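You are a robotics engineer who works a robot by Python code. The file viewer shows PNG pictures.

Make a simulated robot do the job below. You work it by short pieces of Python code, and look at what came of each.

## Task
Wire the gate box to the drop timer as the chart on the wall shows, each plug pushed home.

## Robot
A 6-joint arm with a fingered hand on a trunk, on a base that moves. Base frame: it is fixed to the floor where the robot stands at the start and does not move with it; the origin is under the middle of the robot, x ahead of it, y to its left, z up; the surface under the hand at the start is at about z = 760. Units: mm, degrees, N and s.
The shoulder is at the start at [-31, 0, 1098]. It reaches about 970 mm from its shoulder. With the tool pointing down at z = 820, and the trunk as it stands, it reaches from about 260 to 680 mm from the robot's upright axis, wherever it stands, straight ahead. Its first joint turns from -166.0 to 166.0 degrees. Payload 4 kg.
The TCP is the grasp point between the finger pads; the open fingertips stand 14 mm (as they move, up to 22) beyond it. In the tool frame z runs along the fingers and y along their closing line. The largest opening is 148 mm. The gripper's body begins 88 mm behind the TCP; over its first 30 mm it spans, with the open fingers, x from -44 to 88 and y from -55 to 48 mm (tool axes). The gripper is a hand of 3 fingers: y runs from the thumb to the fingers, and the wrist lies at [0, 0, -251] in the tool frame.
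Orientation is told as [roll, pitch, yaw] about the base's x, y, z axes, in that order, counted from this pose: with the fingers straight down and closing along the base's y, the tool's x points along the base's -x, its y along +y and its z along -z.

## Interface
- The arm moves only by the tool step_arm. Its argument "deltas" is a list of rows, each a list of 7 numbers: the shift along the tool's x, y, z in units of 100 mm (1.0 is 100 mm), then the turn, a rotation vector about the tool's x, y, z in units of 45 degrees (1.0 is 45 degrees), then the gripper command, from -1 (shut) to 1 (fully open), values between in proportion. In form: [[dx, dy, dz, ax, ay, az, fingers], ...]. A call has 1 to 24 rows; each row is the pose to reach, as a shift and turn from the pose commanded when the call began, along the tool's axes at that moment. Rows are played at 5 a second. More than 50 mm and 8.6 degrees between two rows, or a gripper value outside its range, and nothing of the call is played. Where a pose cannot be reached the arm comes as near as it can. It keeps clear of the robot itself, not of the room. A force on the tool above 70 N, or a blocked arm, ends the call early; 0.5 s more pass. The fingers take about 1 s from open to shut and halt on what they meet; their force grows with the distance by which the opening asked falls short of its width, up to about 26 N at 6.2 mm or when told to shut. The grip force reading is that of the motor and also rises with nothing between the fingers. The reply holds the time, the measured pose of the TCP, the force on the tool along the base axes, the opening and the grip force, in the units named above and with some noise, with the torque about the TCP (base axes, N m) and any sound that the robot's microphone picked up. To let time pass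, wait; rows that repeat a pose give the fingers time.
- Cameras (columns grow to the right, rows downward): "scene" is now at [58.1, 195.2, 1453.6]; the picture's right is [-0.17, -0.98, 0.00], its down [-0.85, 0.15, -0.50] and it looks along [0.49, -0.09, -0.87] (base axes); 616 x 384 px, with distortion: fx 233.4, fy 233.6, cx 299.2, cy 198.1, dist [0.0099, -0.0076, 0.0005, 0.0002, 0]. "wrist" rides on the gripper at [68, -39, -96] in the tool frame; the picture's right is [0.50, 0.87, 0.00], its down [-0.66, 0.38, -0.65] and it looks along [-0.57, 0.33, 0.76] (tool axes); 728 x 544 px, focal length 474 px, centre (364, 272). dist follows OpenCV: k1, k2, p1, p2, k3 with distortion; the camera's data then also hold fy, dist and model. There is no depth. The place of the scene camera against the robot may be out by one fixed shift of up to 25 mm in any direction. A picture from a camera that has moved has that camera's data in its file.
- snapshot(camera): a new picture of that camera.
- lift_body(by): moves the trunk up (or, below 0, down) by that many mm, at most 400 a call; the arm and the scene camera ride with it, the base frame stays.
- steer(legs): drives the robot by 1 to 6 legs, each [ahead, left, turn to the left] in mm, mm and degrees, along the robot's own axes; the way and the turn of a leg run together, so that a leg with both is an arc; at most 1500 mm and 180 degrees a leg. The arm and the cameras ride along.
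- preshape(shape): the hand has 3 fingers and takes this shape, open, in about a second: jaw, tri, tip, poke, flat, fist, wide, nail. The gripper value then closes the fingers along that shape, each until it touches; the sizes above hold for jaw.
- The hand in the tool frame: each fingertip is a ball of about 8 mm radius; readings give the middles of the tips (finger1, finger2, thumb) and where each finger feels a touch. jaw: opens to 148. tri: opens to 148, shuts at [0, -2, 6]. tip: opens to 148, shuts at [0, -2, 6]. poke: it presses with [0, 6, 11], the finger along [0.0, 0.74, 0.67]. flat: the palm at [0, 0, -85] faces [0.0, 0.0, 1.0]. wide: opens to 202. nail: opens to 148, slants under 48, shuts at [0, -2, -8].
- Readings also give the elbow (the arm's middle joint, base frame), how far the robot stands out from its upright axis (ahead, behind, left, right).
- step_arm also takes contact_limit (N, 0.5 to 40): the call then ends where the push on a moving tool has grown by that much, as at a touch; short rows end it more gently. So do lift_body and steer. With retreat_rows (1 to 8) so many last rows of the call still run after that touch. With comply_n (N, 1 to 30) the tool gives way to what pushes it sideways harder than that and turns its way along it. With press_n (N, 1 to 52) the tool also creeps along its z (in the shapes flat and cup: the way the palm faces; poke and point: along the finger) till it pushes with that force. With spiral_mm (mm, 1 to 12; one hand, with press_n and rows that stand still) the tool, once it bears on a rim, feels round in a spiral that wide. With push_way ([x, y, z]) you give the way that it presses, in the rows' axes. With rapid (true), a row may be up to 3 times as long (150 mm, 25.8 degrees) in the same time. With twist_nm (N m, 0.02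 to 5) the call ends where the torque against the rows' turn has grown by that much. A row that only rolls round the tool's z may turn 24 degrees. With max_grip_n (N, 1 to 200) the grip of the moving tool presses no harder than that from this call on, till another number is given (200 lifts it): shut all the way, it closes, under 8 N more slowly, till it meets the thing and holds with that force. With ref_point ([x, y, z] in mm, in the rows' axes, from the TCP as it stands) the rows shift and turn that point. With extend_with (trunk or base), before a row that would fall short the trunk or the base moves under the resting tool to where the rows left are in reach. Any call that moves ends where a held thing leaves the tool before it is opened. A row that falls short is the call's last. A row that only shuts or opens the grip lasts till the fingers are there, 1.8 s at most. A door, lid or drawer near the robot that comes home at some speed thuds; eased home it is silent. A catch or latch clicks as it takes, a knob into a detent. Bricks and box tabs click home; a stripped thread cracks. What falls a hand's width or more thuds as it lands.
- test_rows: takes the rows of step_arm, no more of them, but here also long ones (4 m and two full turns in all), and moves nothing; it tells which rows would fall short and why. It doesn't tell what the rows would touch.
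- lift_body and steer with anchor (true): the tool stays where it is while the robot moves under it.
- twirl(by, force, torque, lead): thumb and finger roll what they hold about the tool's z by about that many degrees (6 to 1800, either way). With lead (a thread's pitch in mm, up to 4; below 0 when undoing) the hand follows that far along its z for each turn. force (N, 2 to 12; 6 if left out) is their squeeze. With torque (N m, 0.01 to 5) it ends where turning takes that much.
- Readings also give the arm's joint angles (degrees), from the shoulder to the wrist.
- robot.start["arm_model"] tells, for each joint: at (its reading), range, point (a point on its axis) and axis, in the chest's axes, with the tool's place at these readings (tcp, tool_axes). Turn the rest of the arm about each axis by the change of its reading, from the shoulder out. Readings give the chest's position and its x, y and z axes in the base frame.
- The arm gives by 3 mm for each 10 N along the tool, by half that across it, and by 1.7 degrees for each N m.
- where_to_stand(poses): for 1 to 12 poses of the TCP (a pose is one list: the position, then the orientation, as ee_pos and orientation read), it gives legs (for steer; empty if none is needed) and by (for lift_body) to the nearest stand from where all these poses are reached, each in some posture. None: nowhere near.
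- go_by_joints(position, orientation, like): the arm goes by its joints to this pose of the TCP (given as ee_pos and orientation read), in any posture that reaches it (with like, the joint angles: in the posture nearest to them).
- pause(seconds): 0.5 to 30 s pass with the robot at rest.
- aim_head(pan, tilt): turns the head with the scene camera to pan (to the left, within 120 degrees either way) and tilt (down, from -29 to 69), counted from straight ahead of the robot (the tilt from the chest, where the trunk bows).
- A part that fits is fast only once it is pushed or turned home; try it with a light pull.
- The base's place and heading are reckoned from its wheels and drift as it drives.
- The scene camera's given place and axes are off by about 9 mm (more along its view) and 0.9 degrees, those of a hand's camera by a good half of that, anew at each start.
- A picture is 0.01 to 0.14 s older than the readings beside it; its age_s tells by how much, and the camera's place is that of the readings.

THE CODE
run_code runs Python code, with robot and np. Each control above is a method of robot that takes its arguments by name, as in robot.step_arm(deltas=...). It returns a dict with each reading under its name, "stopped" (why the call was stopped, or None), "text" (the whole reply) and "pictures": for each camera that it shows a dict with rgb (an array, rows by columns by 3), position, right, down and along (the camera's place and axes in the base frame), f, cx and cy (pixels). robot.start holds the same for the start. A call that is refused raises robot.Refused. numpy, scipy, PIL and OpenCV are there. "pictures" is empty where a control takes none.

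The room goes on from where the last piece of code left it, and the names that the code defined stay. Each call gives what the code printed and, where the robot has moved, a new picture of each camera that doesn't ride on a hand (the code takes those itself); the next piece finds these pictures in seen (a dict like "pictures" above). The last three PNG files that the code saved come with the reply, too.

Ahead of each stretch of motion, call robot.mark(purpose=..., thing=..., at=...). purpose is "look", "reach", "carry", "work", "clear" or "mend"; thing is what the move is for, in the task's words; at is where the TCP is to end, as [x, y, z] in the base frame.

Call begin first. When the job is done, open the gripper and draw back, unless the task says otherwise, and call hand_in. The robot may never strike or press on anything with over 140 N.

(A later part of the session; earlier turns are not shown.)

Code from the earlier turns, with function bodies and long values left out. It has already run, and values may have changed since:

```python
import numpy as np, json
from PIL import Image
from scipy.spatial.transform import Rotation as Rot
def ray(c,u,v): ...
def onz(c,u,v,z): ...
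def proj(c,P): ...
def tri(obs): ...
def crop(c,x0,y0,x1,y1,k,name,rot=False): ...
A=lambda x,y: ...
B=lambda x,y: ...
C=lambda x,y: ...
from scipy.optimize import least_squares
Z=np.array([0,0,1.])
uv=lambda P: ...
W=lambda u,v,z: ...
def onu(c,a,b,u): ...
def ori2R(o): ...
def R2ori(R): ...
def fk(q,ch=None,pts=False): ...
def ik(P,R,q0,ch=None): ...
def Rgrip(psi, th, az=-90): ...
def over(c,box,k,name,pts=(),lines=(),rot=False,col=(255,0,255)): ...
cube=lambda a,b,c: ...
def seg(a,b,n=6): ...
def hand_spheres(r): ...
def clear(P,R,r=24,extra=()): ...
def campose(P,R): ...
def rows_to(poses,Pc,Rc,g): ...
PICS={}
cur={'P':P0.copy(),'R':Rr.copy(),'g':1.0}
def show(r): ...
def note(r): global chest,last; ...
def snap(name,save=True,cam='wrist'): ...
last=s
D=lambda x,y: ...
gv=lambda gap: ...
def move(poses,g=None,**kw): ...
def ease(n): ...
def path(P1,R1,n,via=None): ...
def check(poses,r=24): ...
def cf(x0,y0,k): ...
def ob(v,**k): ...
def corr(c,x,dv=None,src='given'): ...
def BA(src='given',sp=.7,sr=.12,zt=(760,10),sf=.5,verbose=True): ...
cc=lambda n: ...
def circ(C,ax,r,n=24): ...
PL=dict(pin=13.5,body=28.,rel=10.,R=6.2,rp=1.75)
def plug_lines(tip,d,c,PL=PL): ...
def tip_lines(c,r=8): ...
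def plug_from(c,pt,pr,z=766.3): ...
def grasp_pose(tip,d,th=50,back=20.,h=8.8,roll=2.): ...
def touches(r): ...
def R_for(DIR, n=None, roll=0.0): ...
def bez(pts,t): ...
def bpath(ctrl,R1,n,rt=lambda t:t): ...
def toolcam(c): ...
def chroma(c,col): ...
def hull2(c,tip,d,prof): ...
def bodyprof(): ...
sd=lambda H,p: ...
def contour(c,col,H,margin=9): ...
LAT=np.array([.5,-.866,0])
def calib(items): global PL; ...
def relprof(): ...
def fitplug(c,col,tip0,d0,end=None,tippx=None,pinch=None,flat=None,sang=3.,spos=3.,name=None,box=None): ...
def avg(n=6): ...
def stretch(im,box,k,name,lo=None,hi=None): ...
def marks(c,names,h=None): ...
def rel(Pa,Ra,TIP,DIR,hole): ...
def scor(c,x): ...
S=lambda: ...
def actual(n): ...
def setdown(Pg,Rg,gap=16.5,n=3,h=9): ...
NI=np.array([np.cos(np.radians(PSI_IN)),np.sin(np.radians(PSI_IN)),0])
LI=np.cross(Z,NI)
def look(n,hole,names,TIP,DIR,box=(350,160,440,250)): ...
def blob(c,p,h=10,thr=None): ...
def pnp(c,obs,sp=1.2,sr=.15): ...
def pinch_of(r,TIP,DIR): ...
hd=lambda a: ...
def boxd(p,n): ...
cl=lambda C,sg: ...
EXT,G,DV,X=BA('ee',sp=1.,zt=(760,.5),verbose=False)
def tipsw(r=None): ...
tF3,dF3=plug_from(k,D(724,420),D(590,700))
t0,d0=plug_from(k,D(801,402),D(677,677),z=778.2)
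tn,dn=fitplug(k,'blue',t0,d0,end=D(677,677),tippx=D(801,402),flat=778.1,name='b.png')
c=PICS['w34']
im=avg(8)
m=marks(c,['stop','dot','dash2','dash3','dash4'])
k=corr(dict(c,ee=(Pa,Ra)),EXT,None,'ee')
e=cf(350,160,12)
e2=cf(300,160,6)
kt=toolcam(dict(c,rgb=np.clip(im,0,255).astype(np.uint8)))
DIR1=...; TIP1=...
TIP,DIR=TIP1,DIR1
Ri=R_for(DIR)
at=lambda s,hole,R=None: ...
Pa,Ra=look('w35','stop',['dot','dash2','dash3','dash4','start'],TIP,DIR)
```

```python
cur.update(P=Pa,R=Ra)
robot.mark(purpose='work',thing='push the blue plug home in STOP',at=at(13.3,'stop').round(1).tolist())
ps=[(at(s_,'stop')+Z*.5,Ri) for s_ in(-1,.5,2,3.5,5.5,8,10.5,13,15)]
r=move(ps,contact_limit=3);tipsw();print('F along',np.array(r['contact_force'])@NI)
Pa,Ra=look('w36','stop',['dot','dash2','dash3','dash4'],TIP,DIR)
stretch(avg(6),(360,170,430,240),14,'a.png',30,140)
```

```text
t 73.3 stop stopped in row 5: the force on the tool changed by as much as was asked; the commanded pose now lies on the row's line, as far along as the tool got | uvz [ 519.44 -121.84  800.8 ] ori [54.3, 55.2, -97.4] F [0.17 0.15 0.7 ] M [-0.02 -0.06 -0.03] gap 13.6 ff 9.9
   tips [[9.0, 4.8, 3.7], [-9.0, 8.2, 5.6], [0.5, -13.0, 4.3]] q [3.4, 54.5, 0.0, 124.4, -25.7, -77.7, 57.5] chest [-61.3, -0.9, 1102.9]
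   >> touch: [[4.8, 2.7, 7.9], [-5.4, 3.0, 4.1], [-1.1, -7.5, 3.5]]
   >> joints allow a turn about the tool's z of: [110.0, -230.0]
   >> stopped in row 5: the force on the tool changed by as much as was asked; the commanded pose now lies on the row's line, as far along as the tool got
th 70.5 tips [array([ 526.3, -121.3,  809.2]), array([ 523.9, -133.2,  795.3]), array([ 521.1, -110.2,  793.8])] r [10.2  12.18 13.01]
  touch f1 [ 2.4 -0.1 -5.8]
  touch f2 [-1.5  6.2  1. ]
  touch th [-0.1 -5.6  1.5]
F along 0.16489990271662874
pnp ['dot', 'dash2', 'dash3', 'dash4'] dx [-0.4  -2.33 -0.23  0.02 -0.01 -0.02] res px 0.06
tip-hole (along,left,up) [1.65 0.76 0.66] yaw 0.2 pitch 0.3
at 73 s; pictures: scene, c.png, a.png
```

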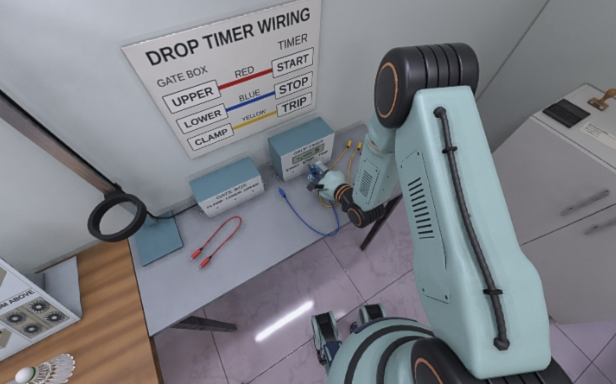

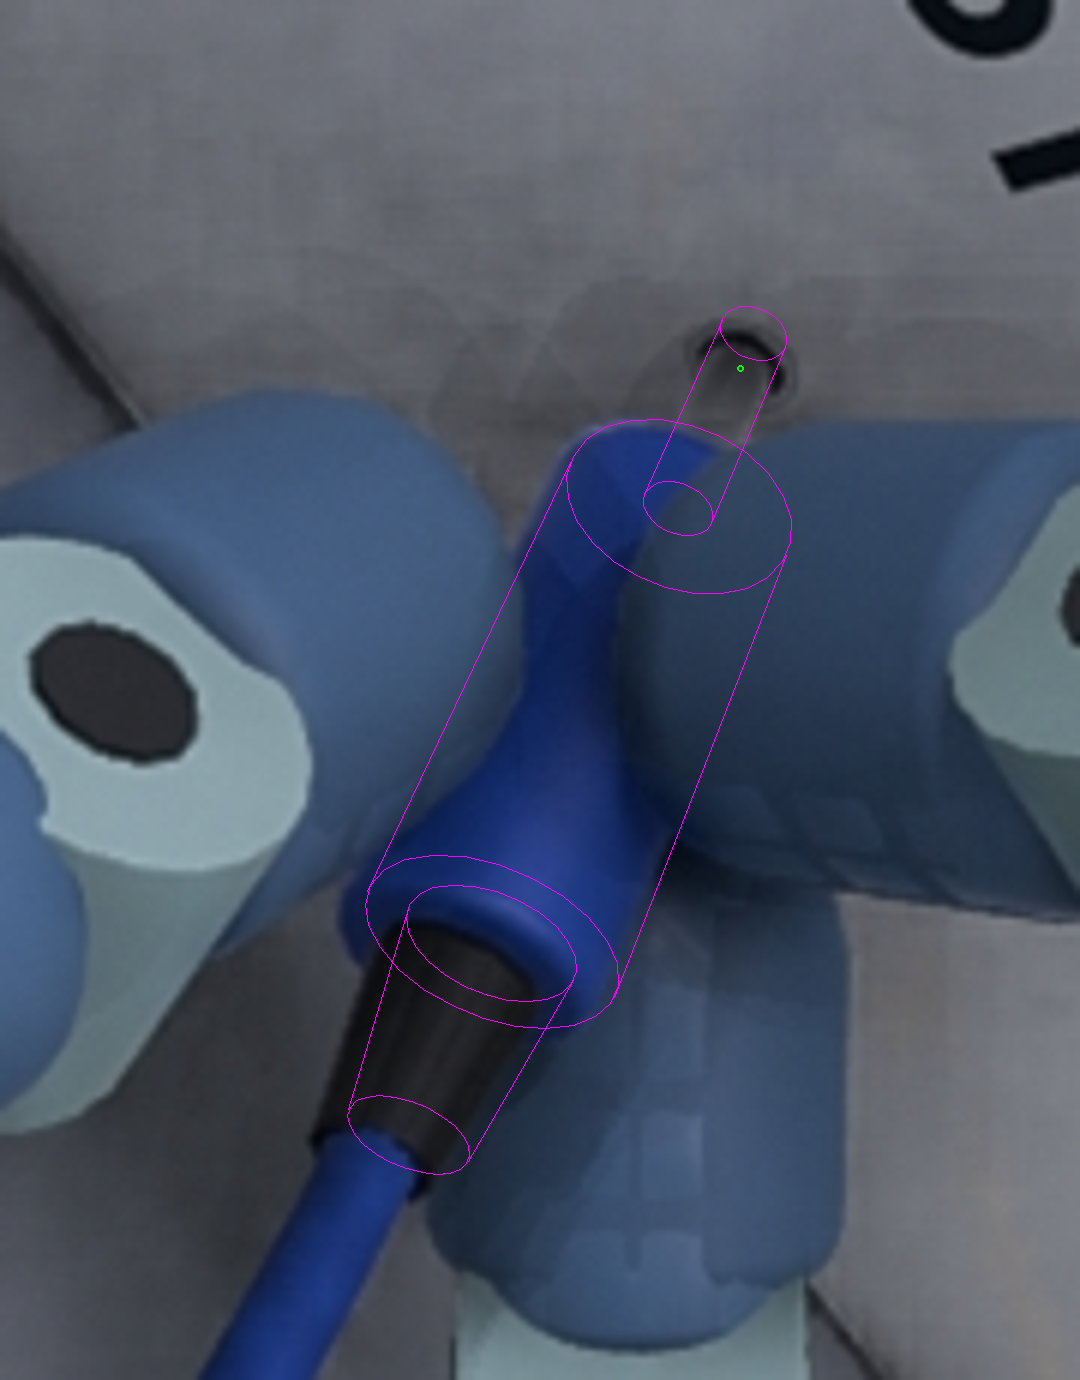

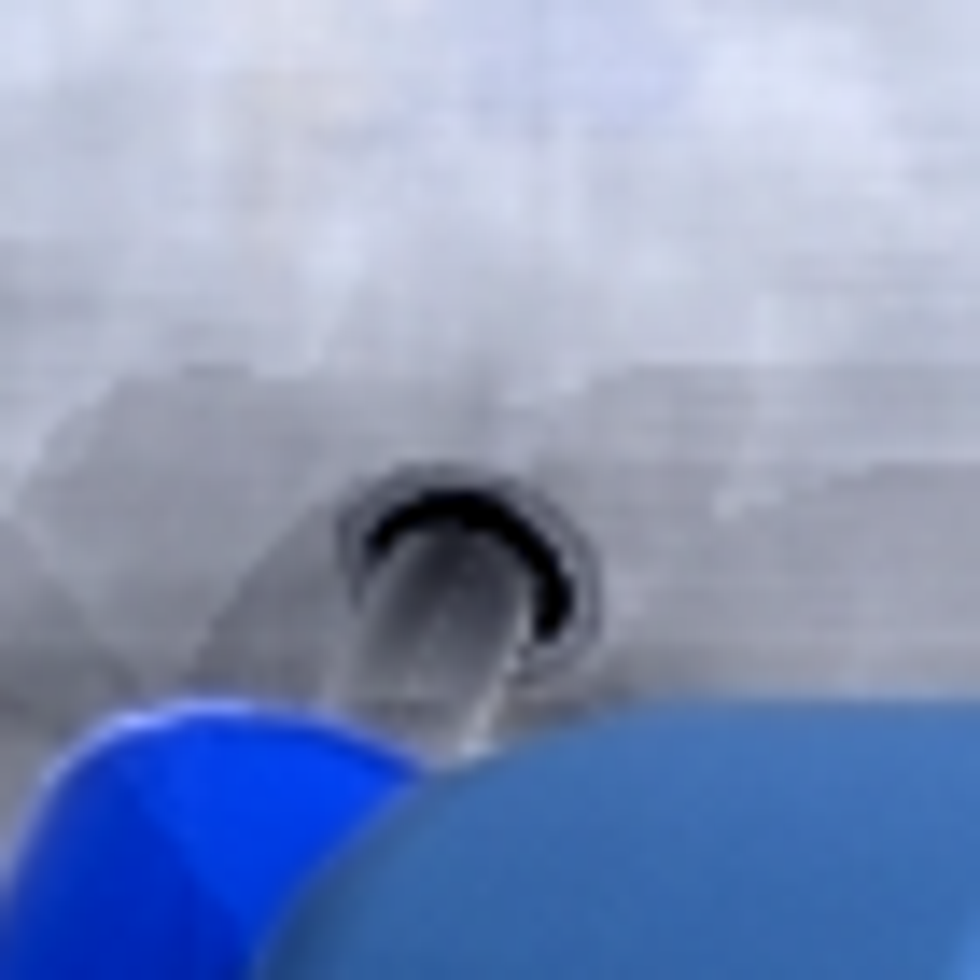

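```python
cur.update(P=Pa,R=Ra)
ps=[(Pa+NI*s_,Ra) for s_ in(0,1.5,3.5,6,8.5,11,13,14.5)]
r=move(ps,contact_limit=10,max_grip_n=17);tipsw();print('F along',np.array(r['contact_force'])@NI,r['text'][-200:])
Pa,Ra=look('w37','stop',['dot','dash2','dash3','dash4'],TIP,DIR)
stretch(avg(6),(360,170,430,240),14,'a.png',30,140)
```

```text
t 75.0 stop stopped in row 6: the force on the tool changed by as much as was asked; the commanded pose now lies on the row's line, as far along as the tool got | uvz [ 521.54 -123.61  801.1 ] ori [54.5, 55.2, -97.2] F [-0.14  0.48  3.9 ] M [-0.04 -0.1   0.  ] gap 12.8 ff 16.9
   tips [[8.2, 4.5, 3.7], [-7.1, 8.1, 4.0], [0.2, -12.3, 4.7]] q [3.2, 54.4, 0.0, 124.0, -25.5, -77.4, 57.7] chest [-61.4, -0.9, 1102.9]
   >> touch: [[5.0, 3.0, 9.3], [-4.4, 4.0, 3.4], [-1.2, -8.0, 5.1]]
   >> joints allow a turn about the tool's z of: [110.0, -230.0]
   >> stopped in row 6: the force on the tool changed by as much as was asked; the commanded pose now lies on the row's line, as far along as the tool got
th 70.6 tips [array([ 528.1, -123.2,  808.7]), array([ 525. , -134. ,  797.7]), array([ 523.6, -112.7,  794. ])] r [ 9.35 10.77 12.3 ]
  touch f1 [ 4.1 -0.1 -5.2]
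  touch f2 [-0.6  4.9  0.5]
  touch th [ 0.8 -4.4  0.7]
F along -0.1371465975712996 0.1539, 0.0, 0.9881]]
head pan, tilt: [-10.0, 60.0]
stopped in row 6: the force on the tool changed by as much as was asked; the commanded pose now lies on the row's line, as far along as the tool got
pnp ['dot', 'dash2', 'dash3', 'dash4'] dx [-0.34 -0.1   0.2   0.03  0.   -0.02] res px 0.09
tip-hole (along,left,up) [4.62 1.06 1.45] yaw 0.3 pitch 0.4
at 75 s; pictures: scene, c.png, a.png
```

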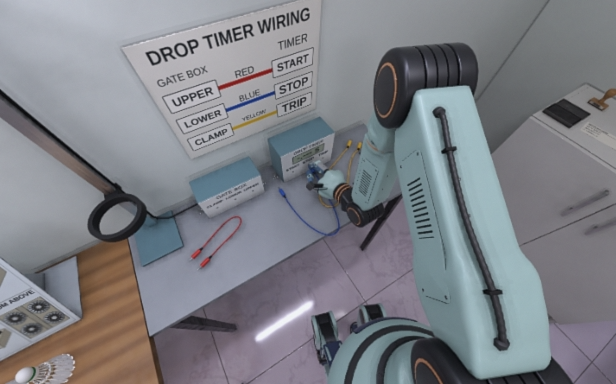

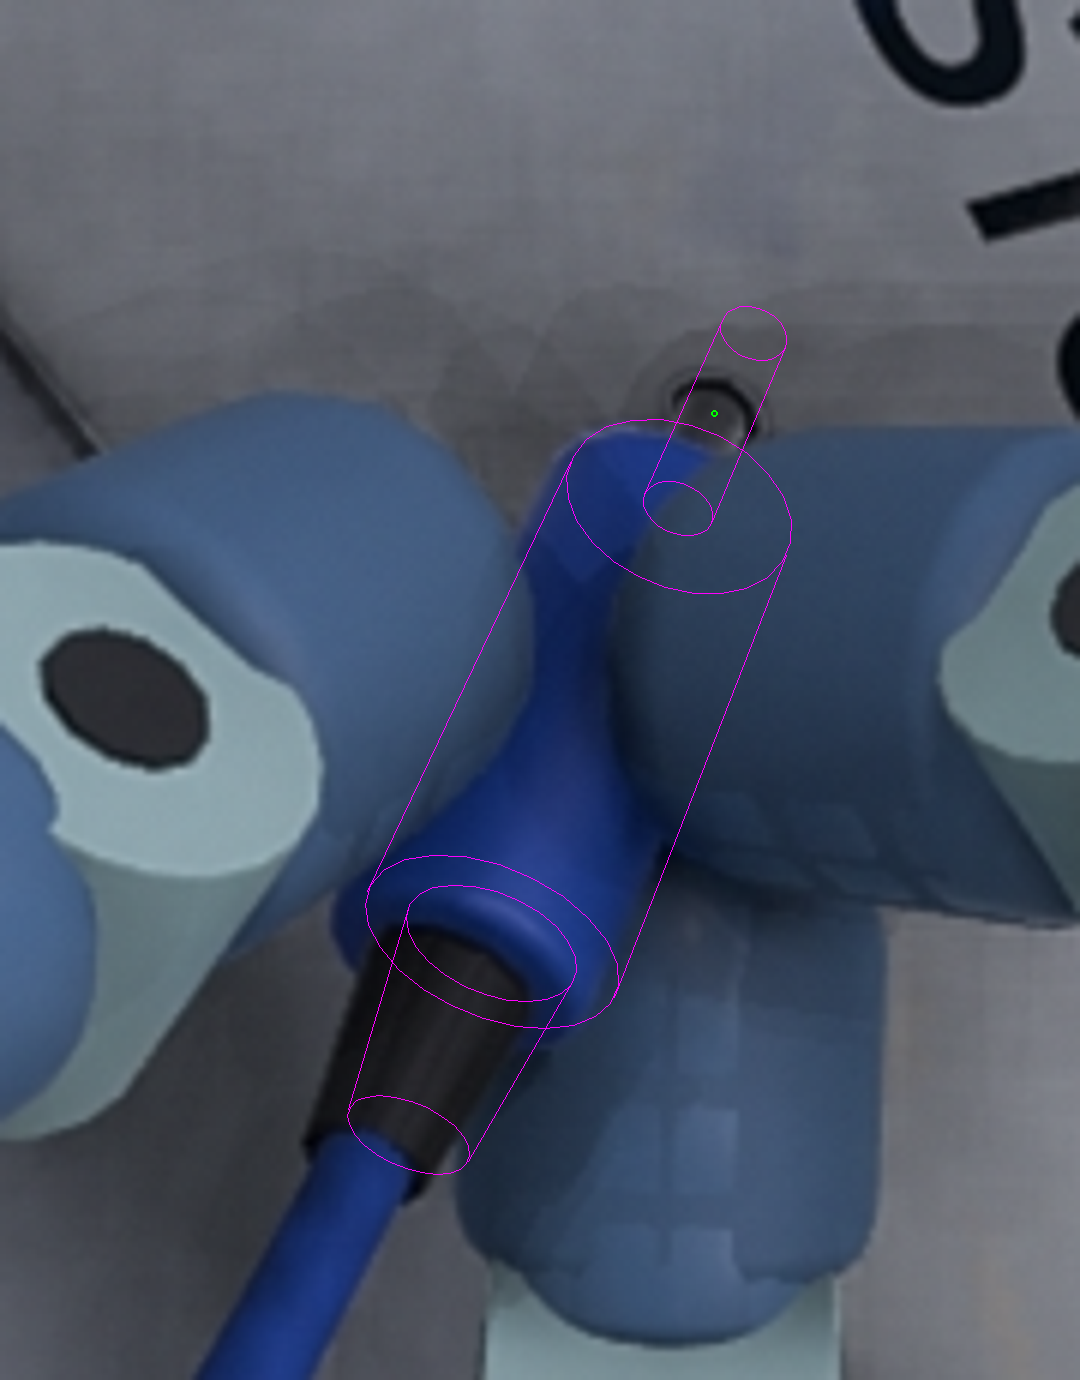

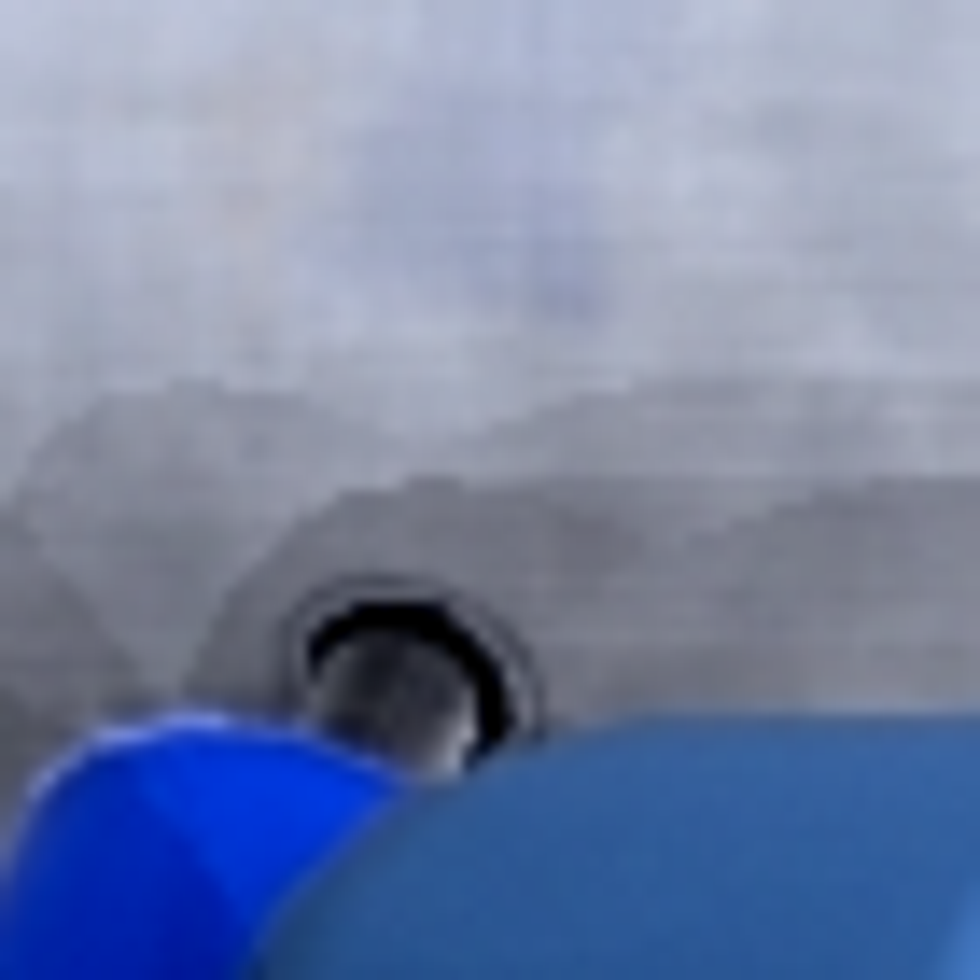

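```python
cur.update(P=Pa,R=Ra)
Qt=np.array([-1.6,-2.0,4.]);Qw=Pa+Ra@Qt;ps=[]
for a_ in(2.5,5.5,8,8,8,8,8):
    R=Rot.from_rotvec(-LI*np.radians(a_)).as_matrix()@Ra;ps.append((Qw+Z*.8-R@Qt,R))
r=move(ps,press_n=15,push_way=(Ra.T@NI).tolist(),max_grip_n=22);tipsw();print('F along',np.array(r['contact_force'])@NI,r['text'][-300:])
Pa,Ra=look('w38','stop',['dot','dash2','dash3','dash4'],TIP,DIR)
Image.fromarray(PICS['w38']['rgb']).resize((1456,1088),Image.BICUBIC).save('a.png')
```

```text
t 76.7 stop None | uvz [ 526.03 -121.69  802.5 ] ori [66.8, 58.2, -87.2] F [-14.03   0.57   1.8 ] M [0.01 0.04 0.02] gap 13.4 ff 22.0
   tips [[6.8, 3.9, 3.1], [-7.6, 7.1, 2.6], [-0.1, -13.4, 4.8]] q [3.2, 59.5, 0.0, 121.3, -25.6, -86.9, 56.6] chest [-61.7, -0.0, 1103.2]
   >> mean force: [-13.09, -4.18, 2.15]
   >> touch: [[3.2, 2.0, 5.2], [-5.1, 3.1, 3.2], [-0.7, -8.2, 3.8]]
   >> joints allow a turn about the tool's z of: [110.0, -230.0]
th 78.0 tips [array([ 530.7, -121.6,  809.5]), array([ 528.2, -131.6,  798.9]), array([ 529. , -110. ,  794.9])] r [ 7.84 10.4  13.4 ]
  touch f1 [ 1.2 -0.1 -4.4]
  touch f2 [0.5 4.7 0.1]
  touch th [-0.4 -4.8  2.2]
F along -14.029763317524859 's z of: [110.0, -230.0]
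trunk travel left (down, up): [-250.0, 67.0]
robot x, y, heading: [-2.1, 0.6, 0.2]
stands out: [553.0, 294.0, 344.0, 260.0]
chest position: [-61.7, -0.0, 1103.2]
chest axes: [[0.9882, 0.0, -0.1529], [0.0, 1.0, 0.0004], [0.1529, -0.0004, 0.9882]]
head pan, tilt: [-10.0, 60.0]
pnp ['dot', 'dash2', 'dash3', 'dash4'] dx [-0.93 -2.23 -1.43  0.05  0.   -0.02] res px 0.11
tip-hole (along,left,up) [7.96 1.02 5.77] yaw -0.1 pitch 7.7
at 77 s; pictures: scene, c.png, a.png
```

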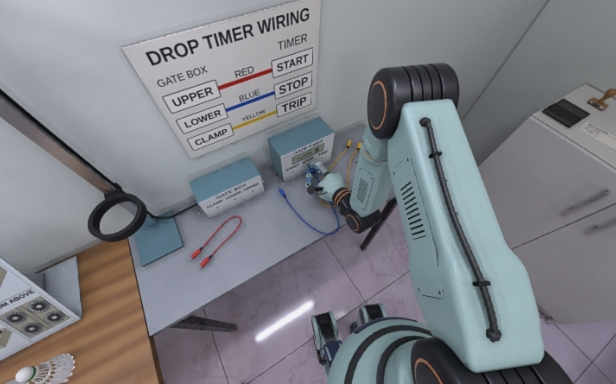

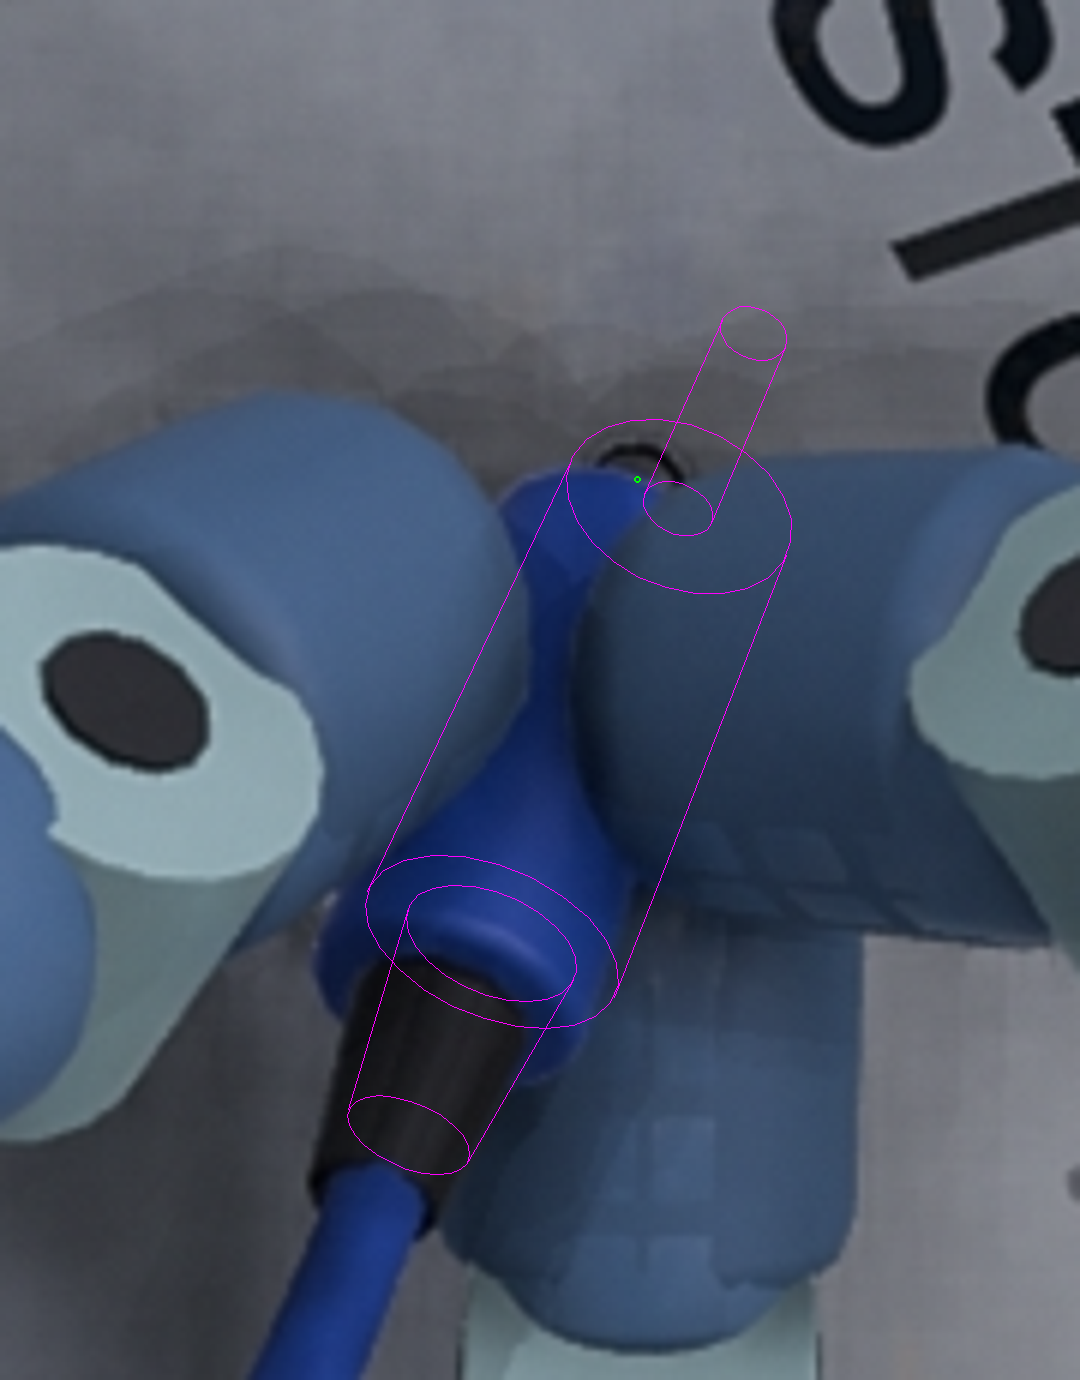

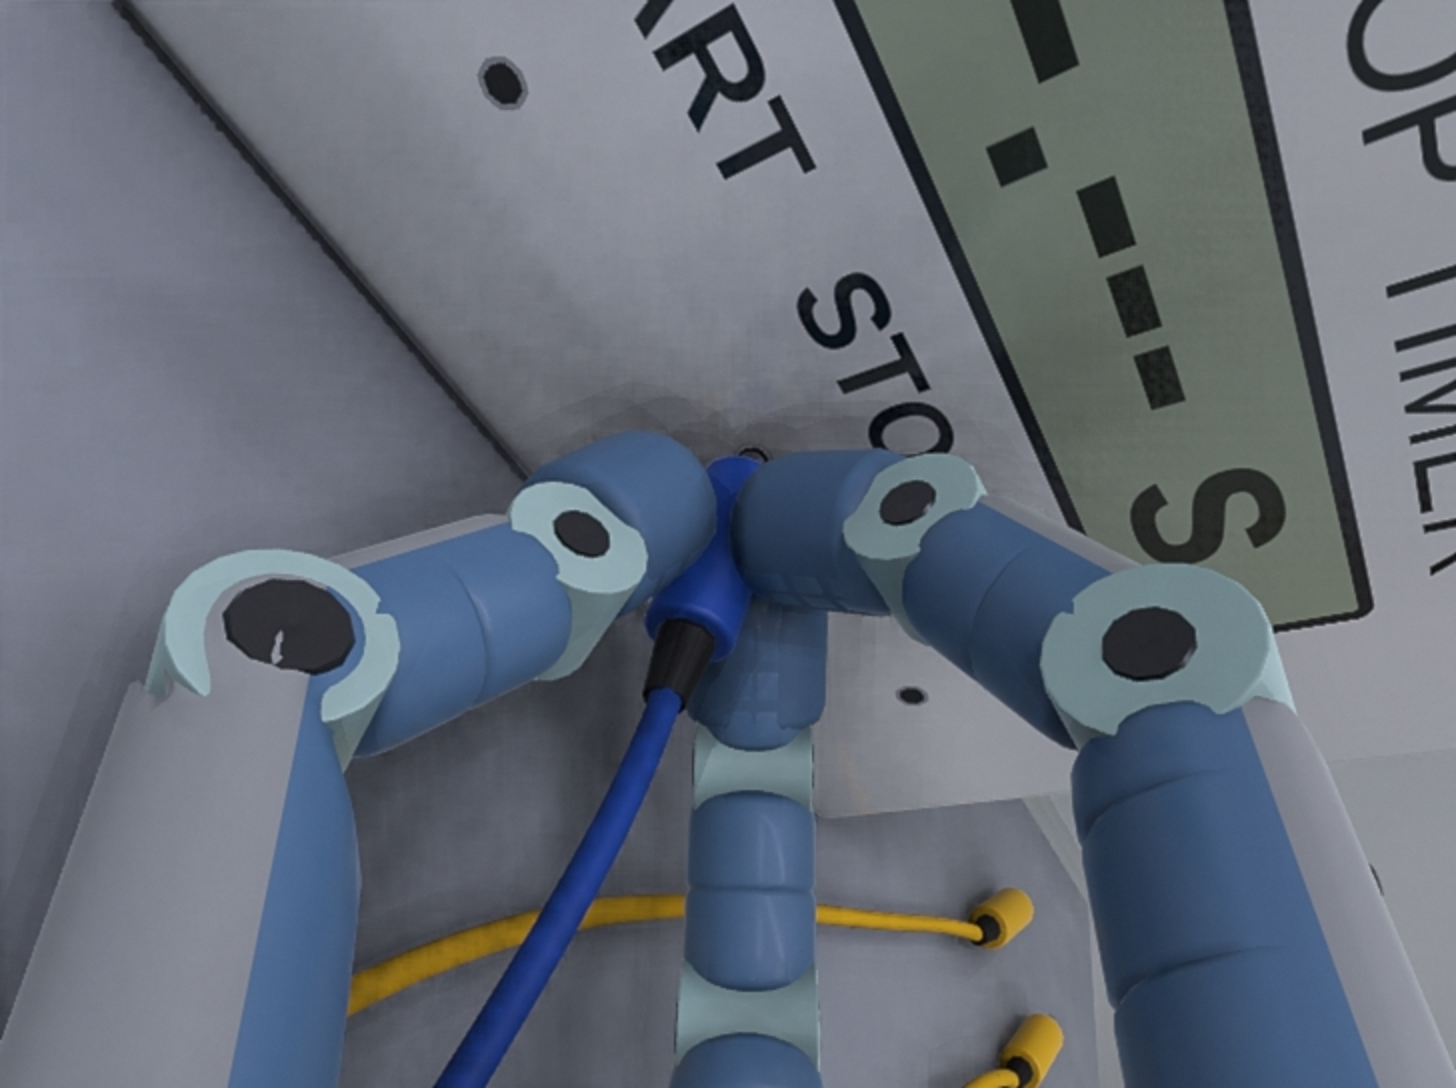

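```python
def depth(name,hole,Pa,Ra,col,end,s0=6,out='a.png'):
    c=PICS[name];k=corr(dict(c,ee=(Pa,Ra)),EXT,None,'ee')
    def un(x):
        d=NI+LI*np.radians(x[1])+Z*np.radians(x[2]);d/=np.linalg.norm(d);return X[hole]+d*x[0],d
    L=PL['pin']+PL['body']+PL['rel']
    x=least_squares(lambda x:np.r_[(proj(k,un(x)[0]-un(x)[1]*L)-end)/.5,x[1:]/1.],[s0,0,0]).x
    allp=contour(k,col,hull2(k,*un(x),bodyprof()),16)
    for thr in(5,3,1.8,1.2):
        s_=sd(hull2(k,*un(x),bodyprof()),allp);p=allp[(s_>-thr)&(s_<thr*2)&(sd(hull2(k,*un(x),relprof()),allp)>1.5)]
        x=least_squares(lambda x:np.r_[sd(hull2(k,*un(x),bodyprof()),p)/2.,(proj(k,un(x)[0]-un(x)[1]*L)-end)/.5,x[1:]/4.],x,loss='soft_l1',jac='3-point').x
    t,d=un(x);print('depth',x[0].round(1),'yaw',x[1].round(1),'pitch',x[2].round(1),'n',len(p),'rms',sd(hull2(k,t,d,bodyprof()),p).std().round(2))
    q=proj(k,np.array([t,t-d*52]));lo=q.min(0)-35;hi=q.max(0)+35
    over(k,(int(max(lo[0],0)),int(max(lo[1],0)),int(min(hi[0],728)),int(min(hi[1],544))),6,out,list(p[::6]),plug_lines(t,d,k))
    return t,d
e3=cf(270,150,6)
t,d=depth('w38','stop',Pa,Ra,'blue',e3(372,1200));print(pinch_of(last,Ra.T@(t-Pa),Ra.T@d))
```

```text
depth 8.3 yaw 3.6 pitch 6.8 n 130 rms 0.63
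(array([-6.55, -2.47,  4.44]), np.float64(32.90519689861616))
at 77 s; pictures: a.png
```

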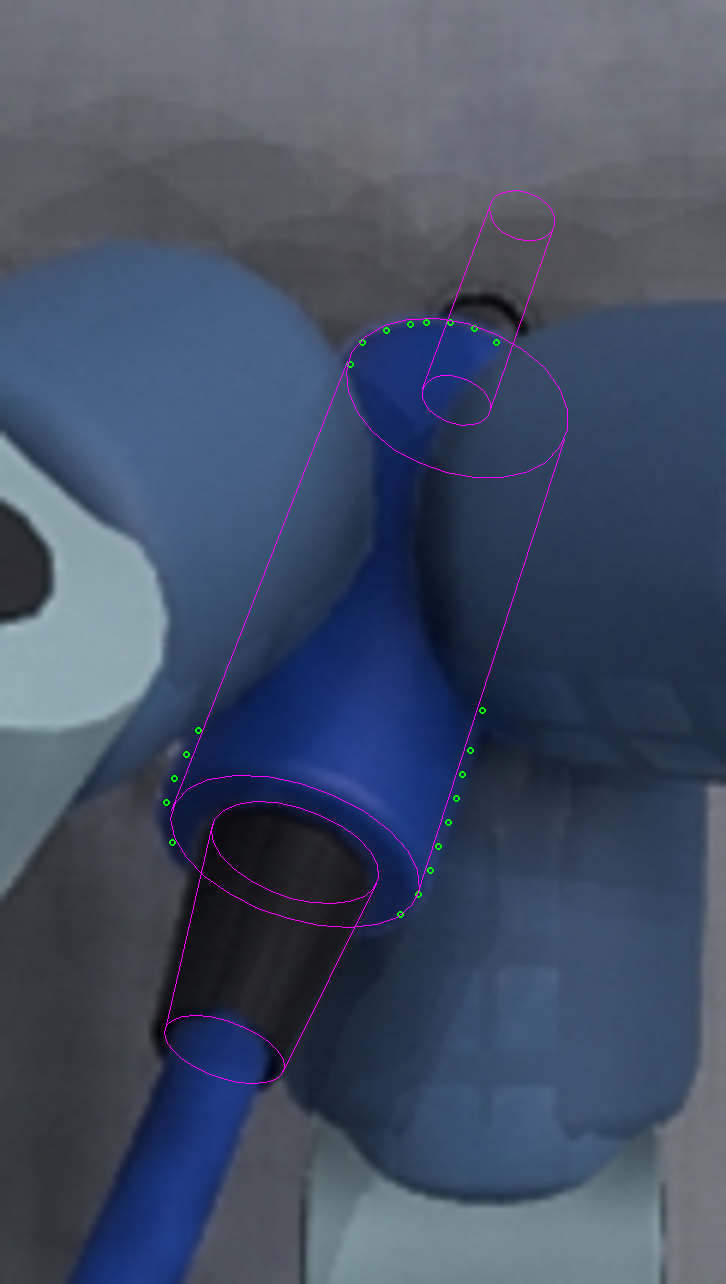

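```python
cur.update(P=Pa,R=Ra);Pb=Pa.copy()
r=move([(Pa,Ra)]*6,press_n=22,push_way=(Ra.T@NI).tolist(),max_grip_n=26);tipsw();print('F along',np.array(r['contact_force'])@NI,r['text'][-100:])
Pa,Ra=look('w39','stop',['dot','dash2','dash3','dash4','start'],TIP,DIR);print('advance',(Pa-Pb)@NI)
Image.fromarray(PICS['w39']['rgb']).resize((1456,1088),Image.BICUBIC).save('a.png')
```

```text
t 78.4 stop None | uvz [ 537.77 -123.2   803.1 ] ori [67.4, 58.4, -86.6] F [-9.31  1.43  4.9 ] M [ 0.02 -0.05  0.06] gap 12.0 ff 25.8
   tips [[10.6, -0.2, 1.9], [3.5, 7.0, 2.2], [0.5, -14.2, 4.8]] q [2.6, 59.5, 0.0, 119.5, -25.1, -85.6, 57.3] chest [-61.5, 0.1, 1103.2]
   >> mean force: [-12.38, -0.26, 6.94]
   >> touch: [-, [5.5, 5.6, 3.9], [1.7, -11.6, 8.5]]
   >> joints allow a turn about the tool's z of: [110.0, -230.0]
th 78.4 tips [array([ 541.3, -117.7,  811.6]), array([ 541.4, -127.4,  809. ]), array([ 540.7, -110.5,  795.7])] r [10.6   7.83 14.21]
  touch f2 [1.8 2.3 0.7]
  touch th [ 4.1 -1.5  1.5]
F along -9.306920036441023 , -0.0002, -0.1531], [0.0002, 1.0, 0.0003], [0.1531, -0.0003, 0.9882]]
head pan, tilt: [-10.0, 60.0]
pnp ['dot', 'dash2', 'dash3', 'dash4', 'start'] dx [-0.57  2.4  -2.39 -0.17  0.07  0.16] res px 0.34
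tip-hole (along,left,up) [21.69  3.89  5.53] yaw 0.2 pitch 8.0
advance 13.733550861621664
at 79 s; pictures: scene, c.png, a.png
```

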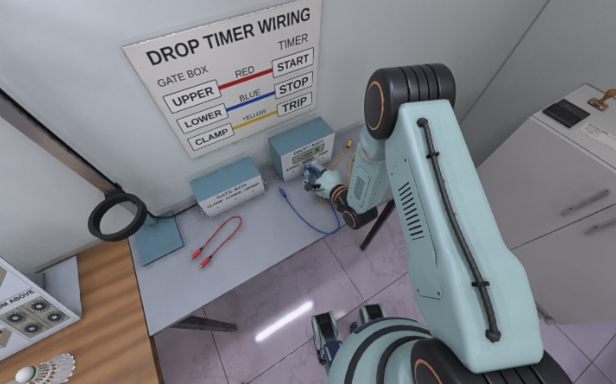

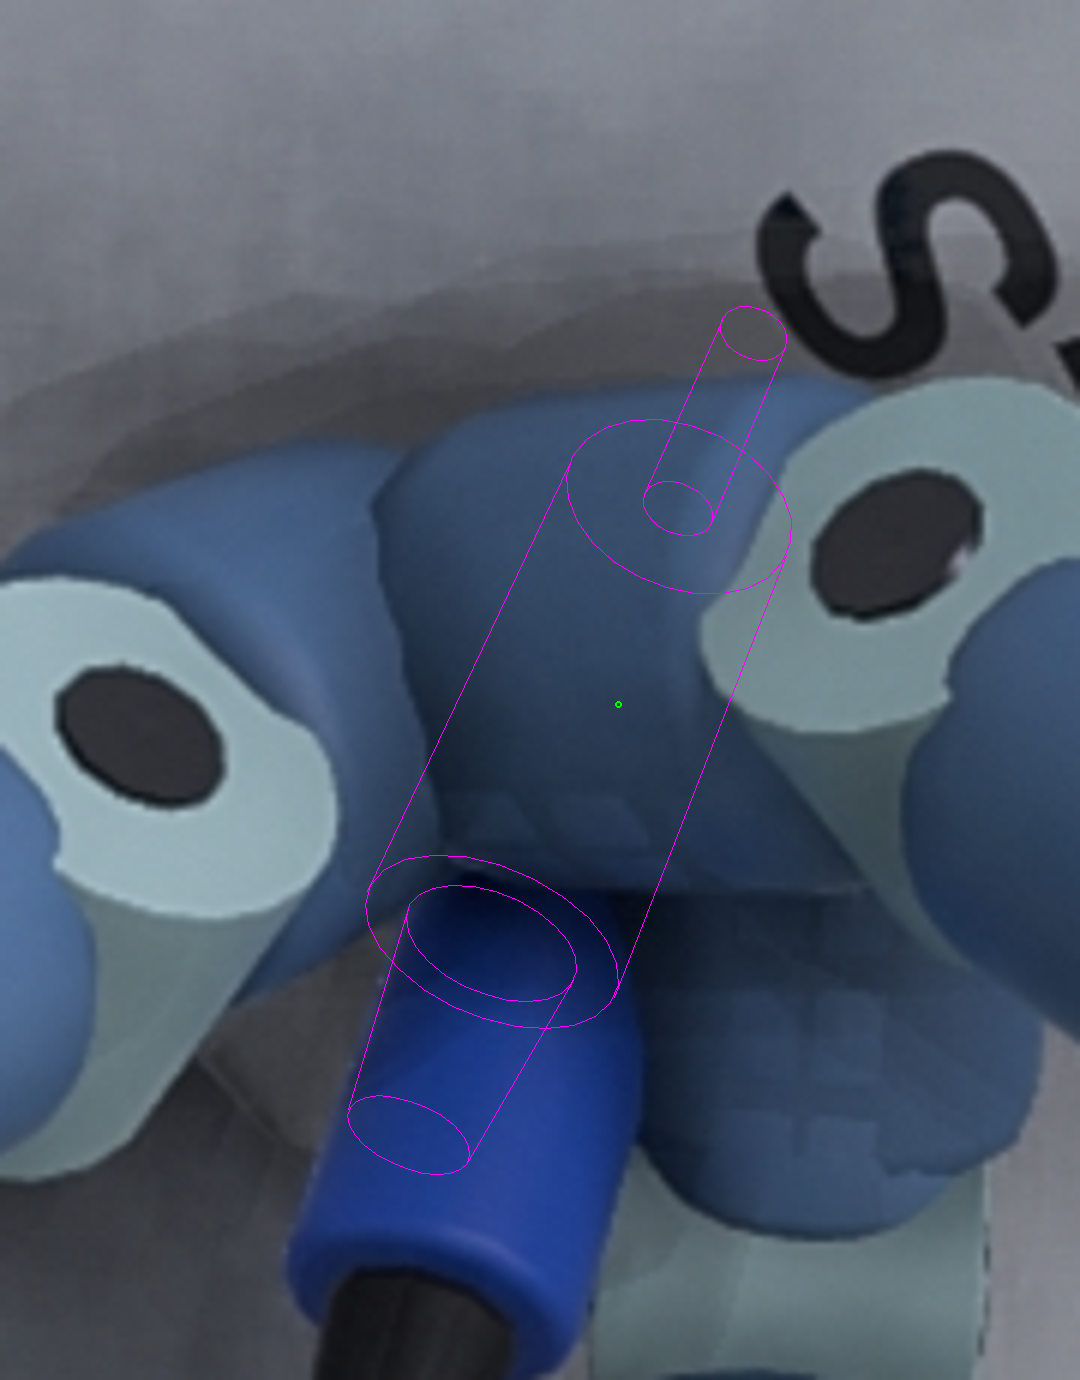

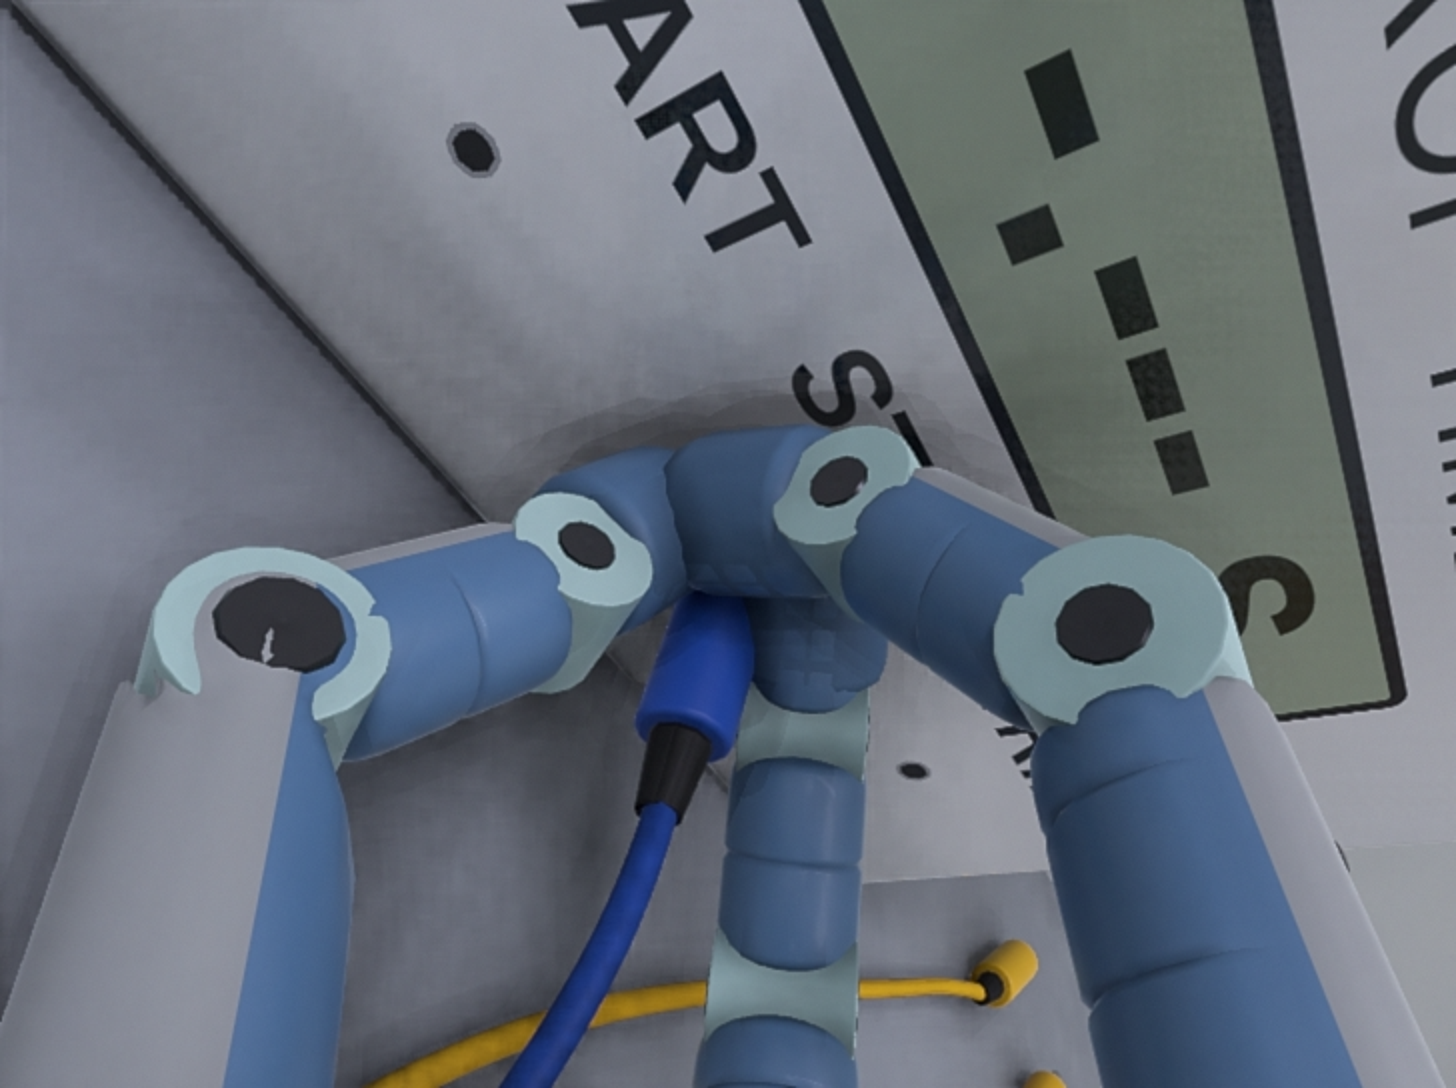

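```python
t,d=depth('w39','stop',Pa,Ra,'blue',D(658,810),s0=10)
print(uv(t-d*40.6))
```

```text
depth 5.2 yaw -2.3 pitch -0.1 n 186 rms 0.55
[ 516.29 -121.5   796.36]
at 79 s; pictures: a.png
```

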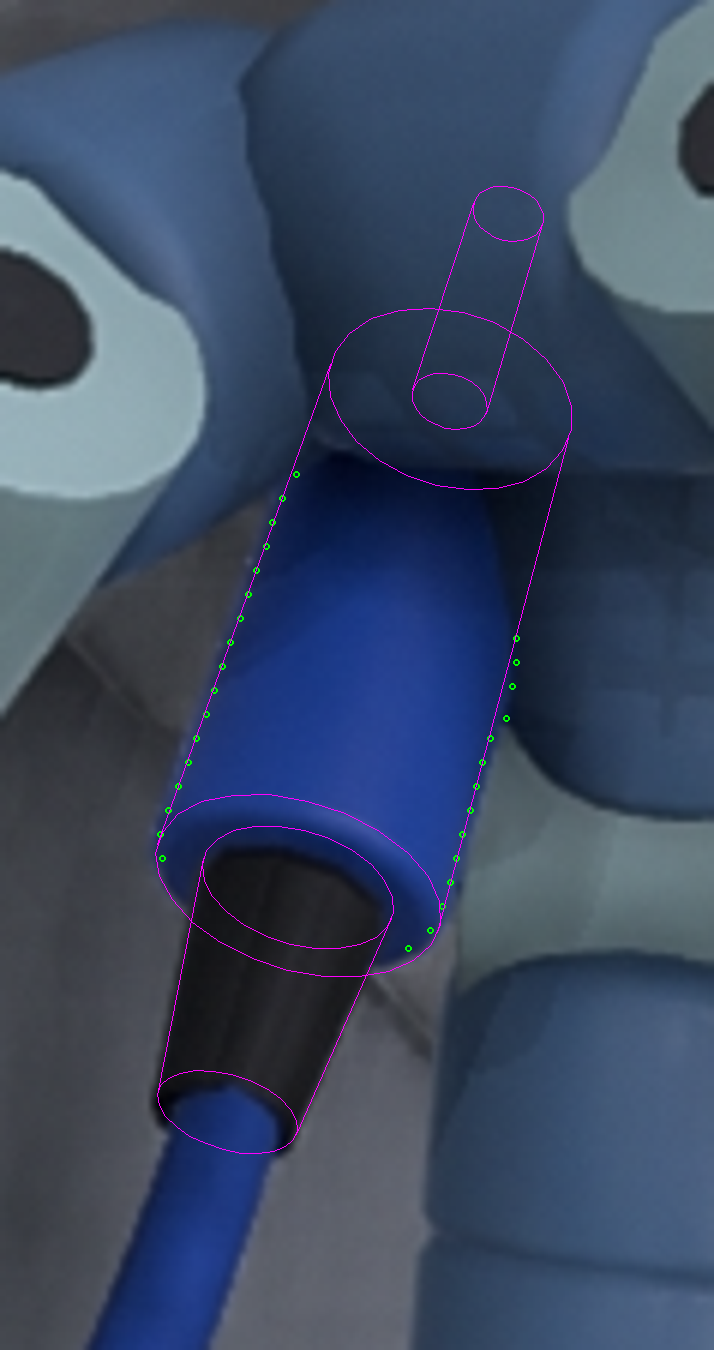

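```python
FC=np.array([.2,-1.3,5.])
cur.update(P=Pa+NI*2.7-Z*.8,R=Ra)
Rp=Rgrip(20.95,79,30)
fc=lambda s,hole,R=None:X[hole]+NI*s-(Rp if R is None else R)@FC
s0=(cur['P']+Ra@FC-X['stop'])@NI;print(s0)
ps=[(cur['P']-NI*3,Ra),(fc(s0-5,'stop')+Z*1.5,Rp),(fc(s0-12,'stop'),Rp),(fc(s0-22,'stop'),Rp),(fc(-40,'stop'),Rp),(fc(-42.5,'stop'),Rp)]
robot.mark(purpose='mend',thing='take the blue plug by its collar to push it home',at=ps[-1][0].round(1).tolist())
r=move(ps,g=[gv(22)]*4+[gv(20),gv(16)],max_grip_n=8);tipsw()
c=snap('w40');Pa,Ra=pnp(c,marks(c,['dot','dash2','dash3','dash4']))
q=Pa+Ra@FC-X['stop'];print('finger centre',q@NI,q@LI,q[2])
```

```text
-6.1327483869240655
t 80.5 stop None | uvz [ 503.53 -126.45  799.3 ] ori [68.4, 58.4, -87.8] F [ 0.16  0.69 -0.9 ] M [-0.01 -0.02  0.01] gap 18.0 ff 7.2
   tips [[11.1, 6.9, 4.4], [-9.6, 6.0, 3.5], [-0.2, -14.2, 4.8]] q [4.0, 60.8, 0.0, 124.2, -24.4, -91.7, 55.0] chest [-60.3, 1.0, 1103.1]
   >> joints allow a turn about the tool's z of: [110.0, -220.0]
th 78.9 tips [array([ 510.4, -126.9,  811.3]), array([ 505.9, -136.4,  793.4]), array([ 506.9, -114.2,  791.3])] r [13.07 11.32 14.2 ]
pnp ['dash2', 'dash3', 'dash4'] dx [-0.   -0.49 -0.06  0.01  0.   -0.  ] res px 0.02
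finger centre -43.50188205826181 -2.791136240173768 1.5368000049348893
at 81 s; pictures: scene, w40.png
```

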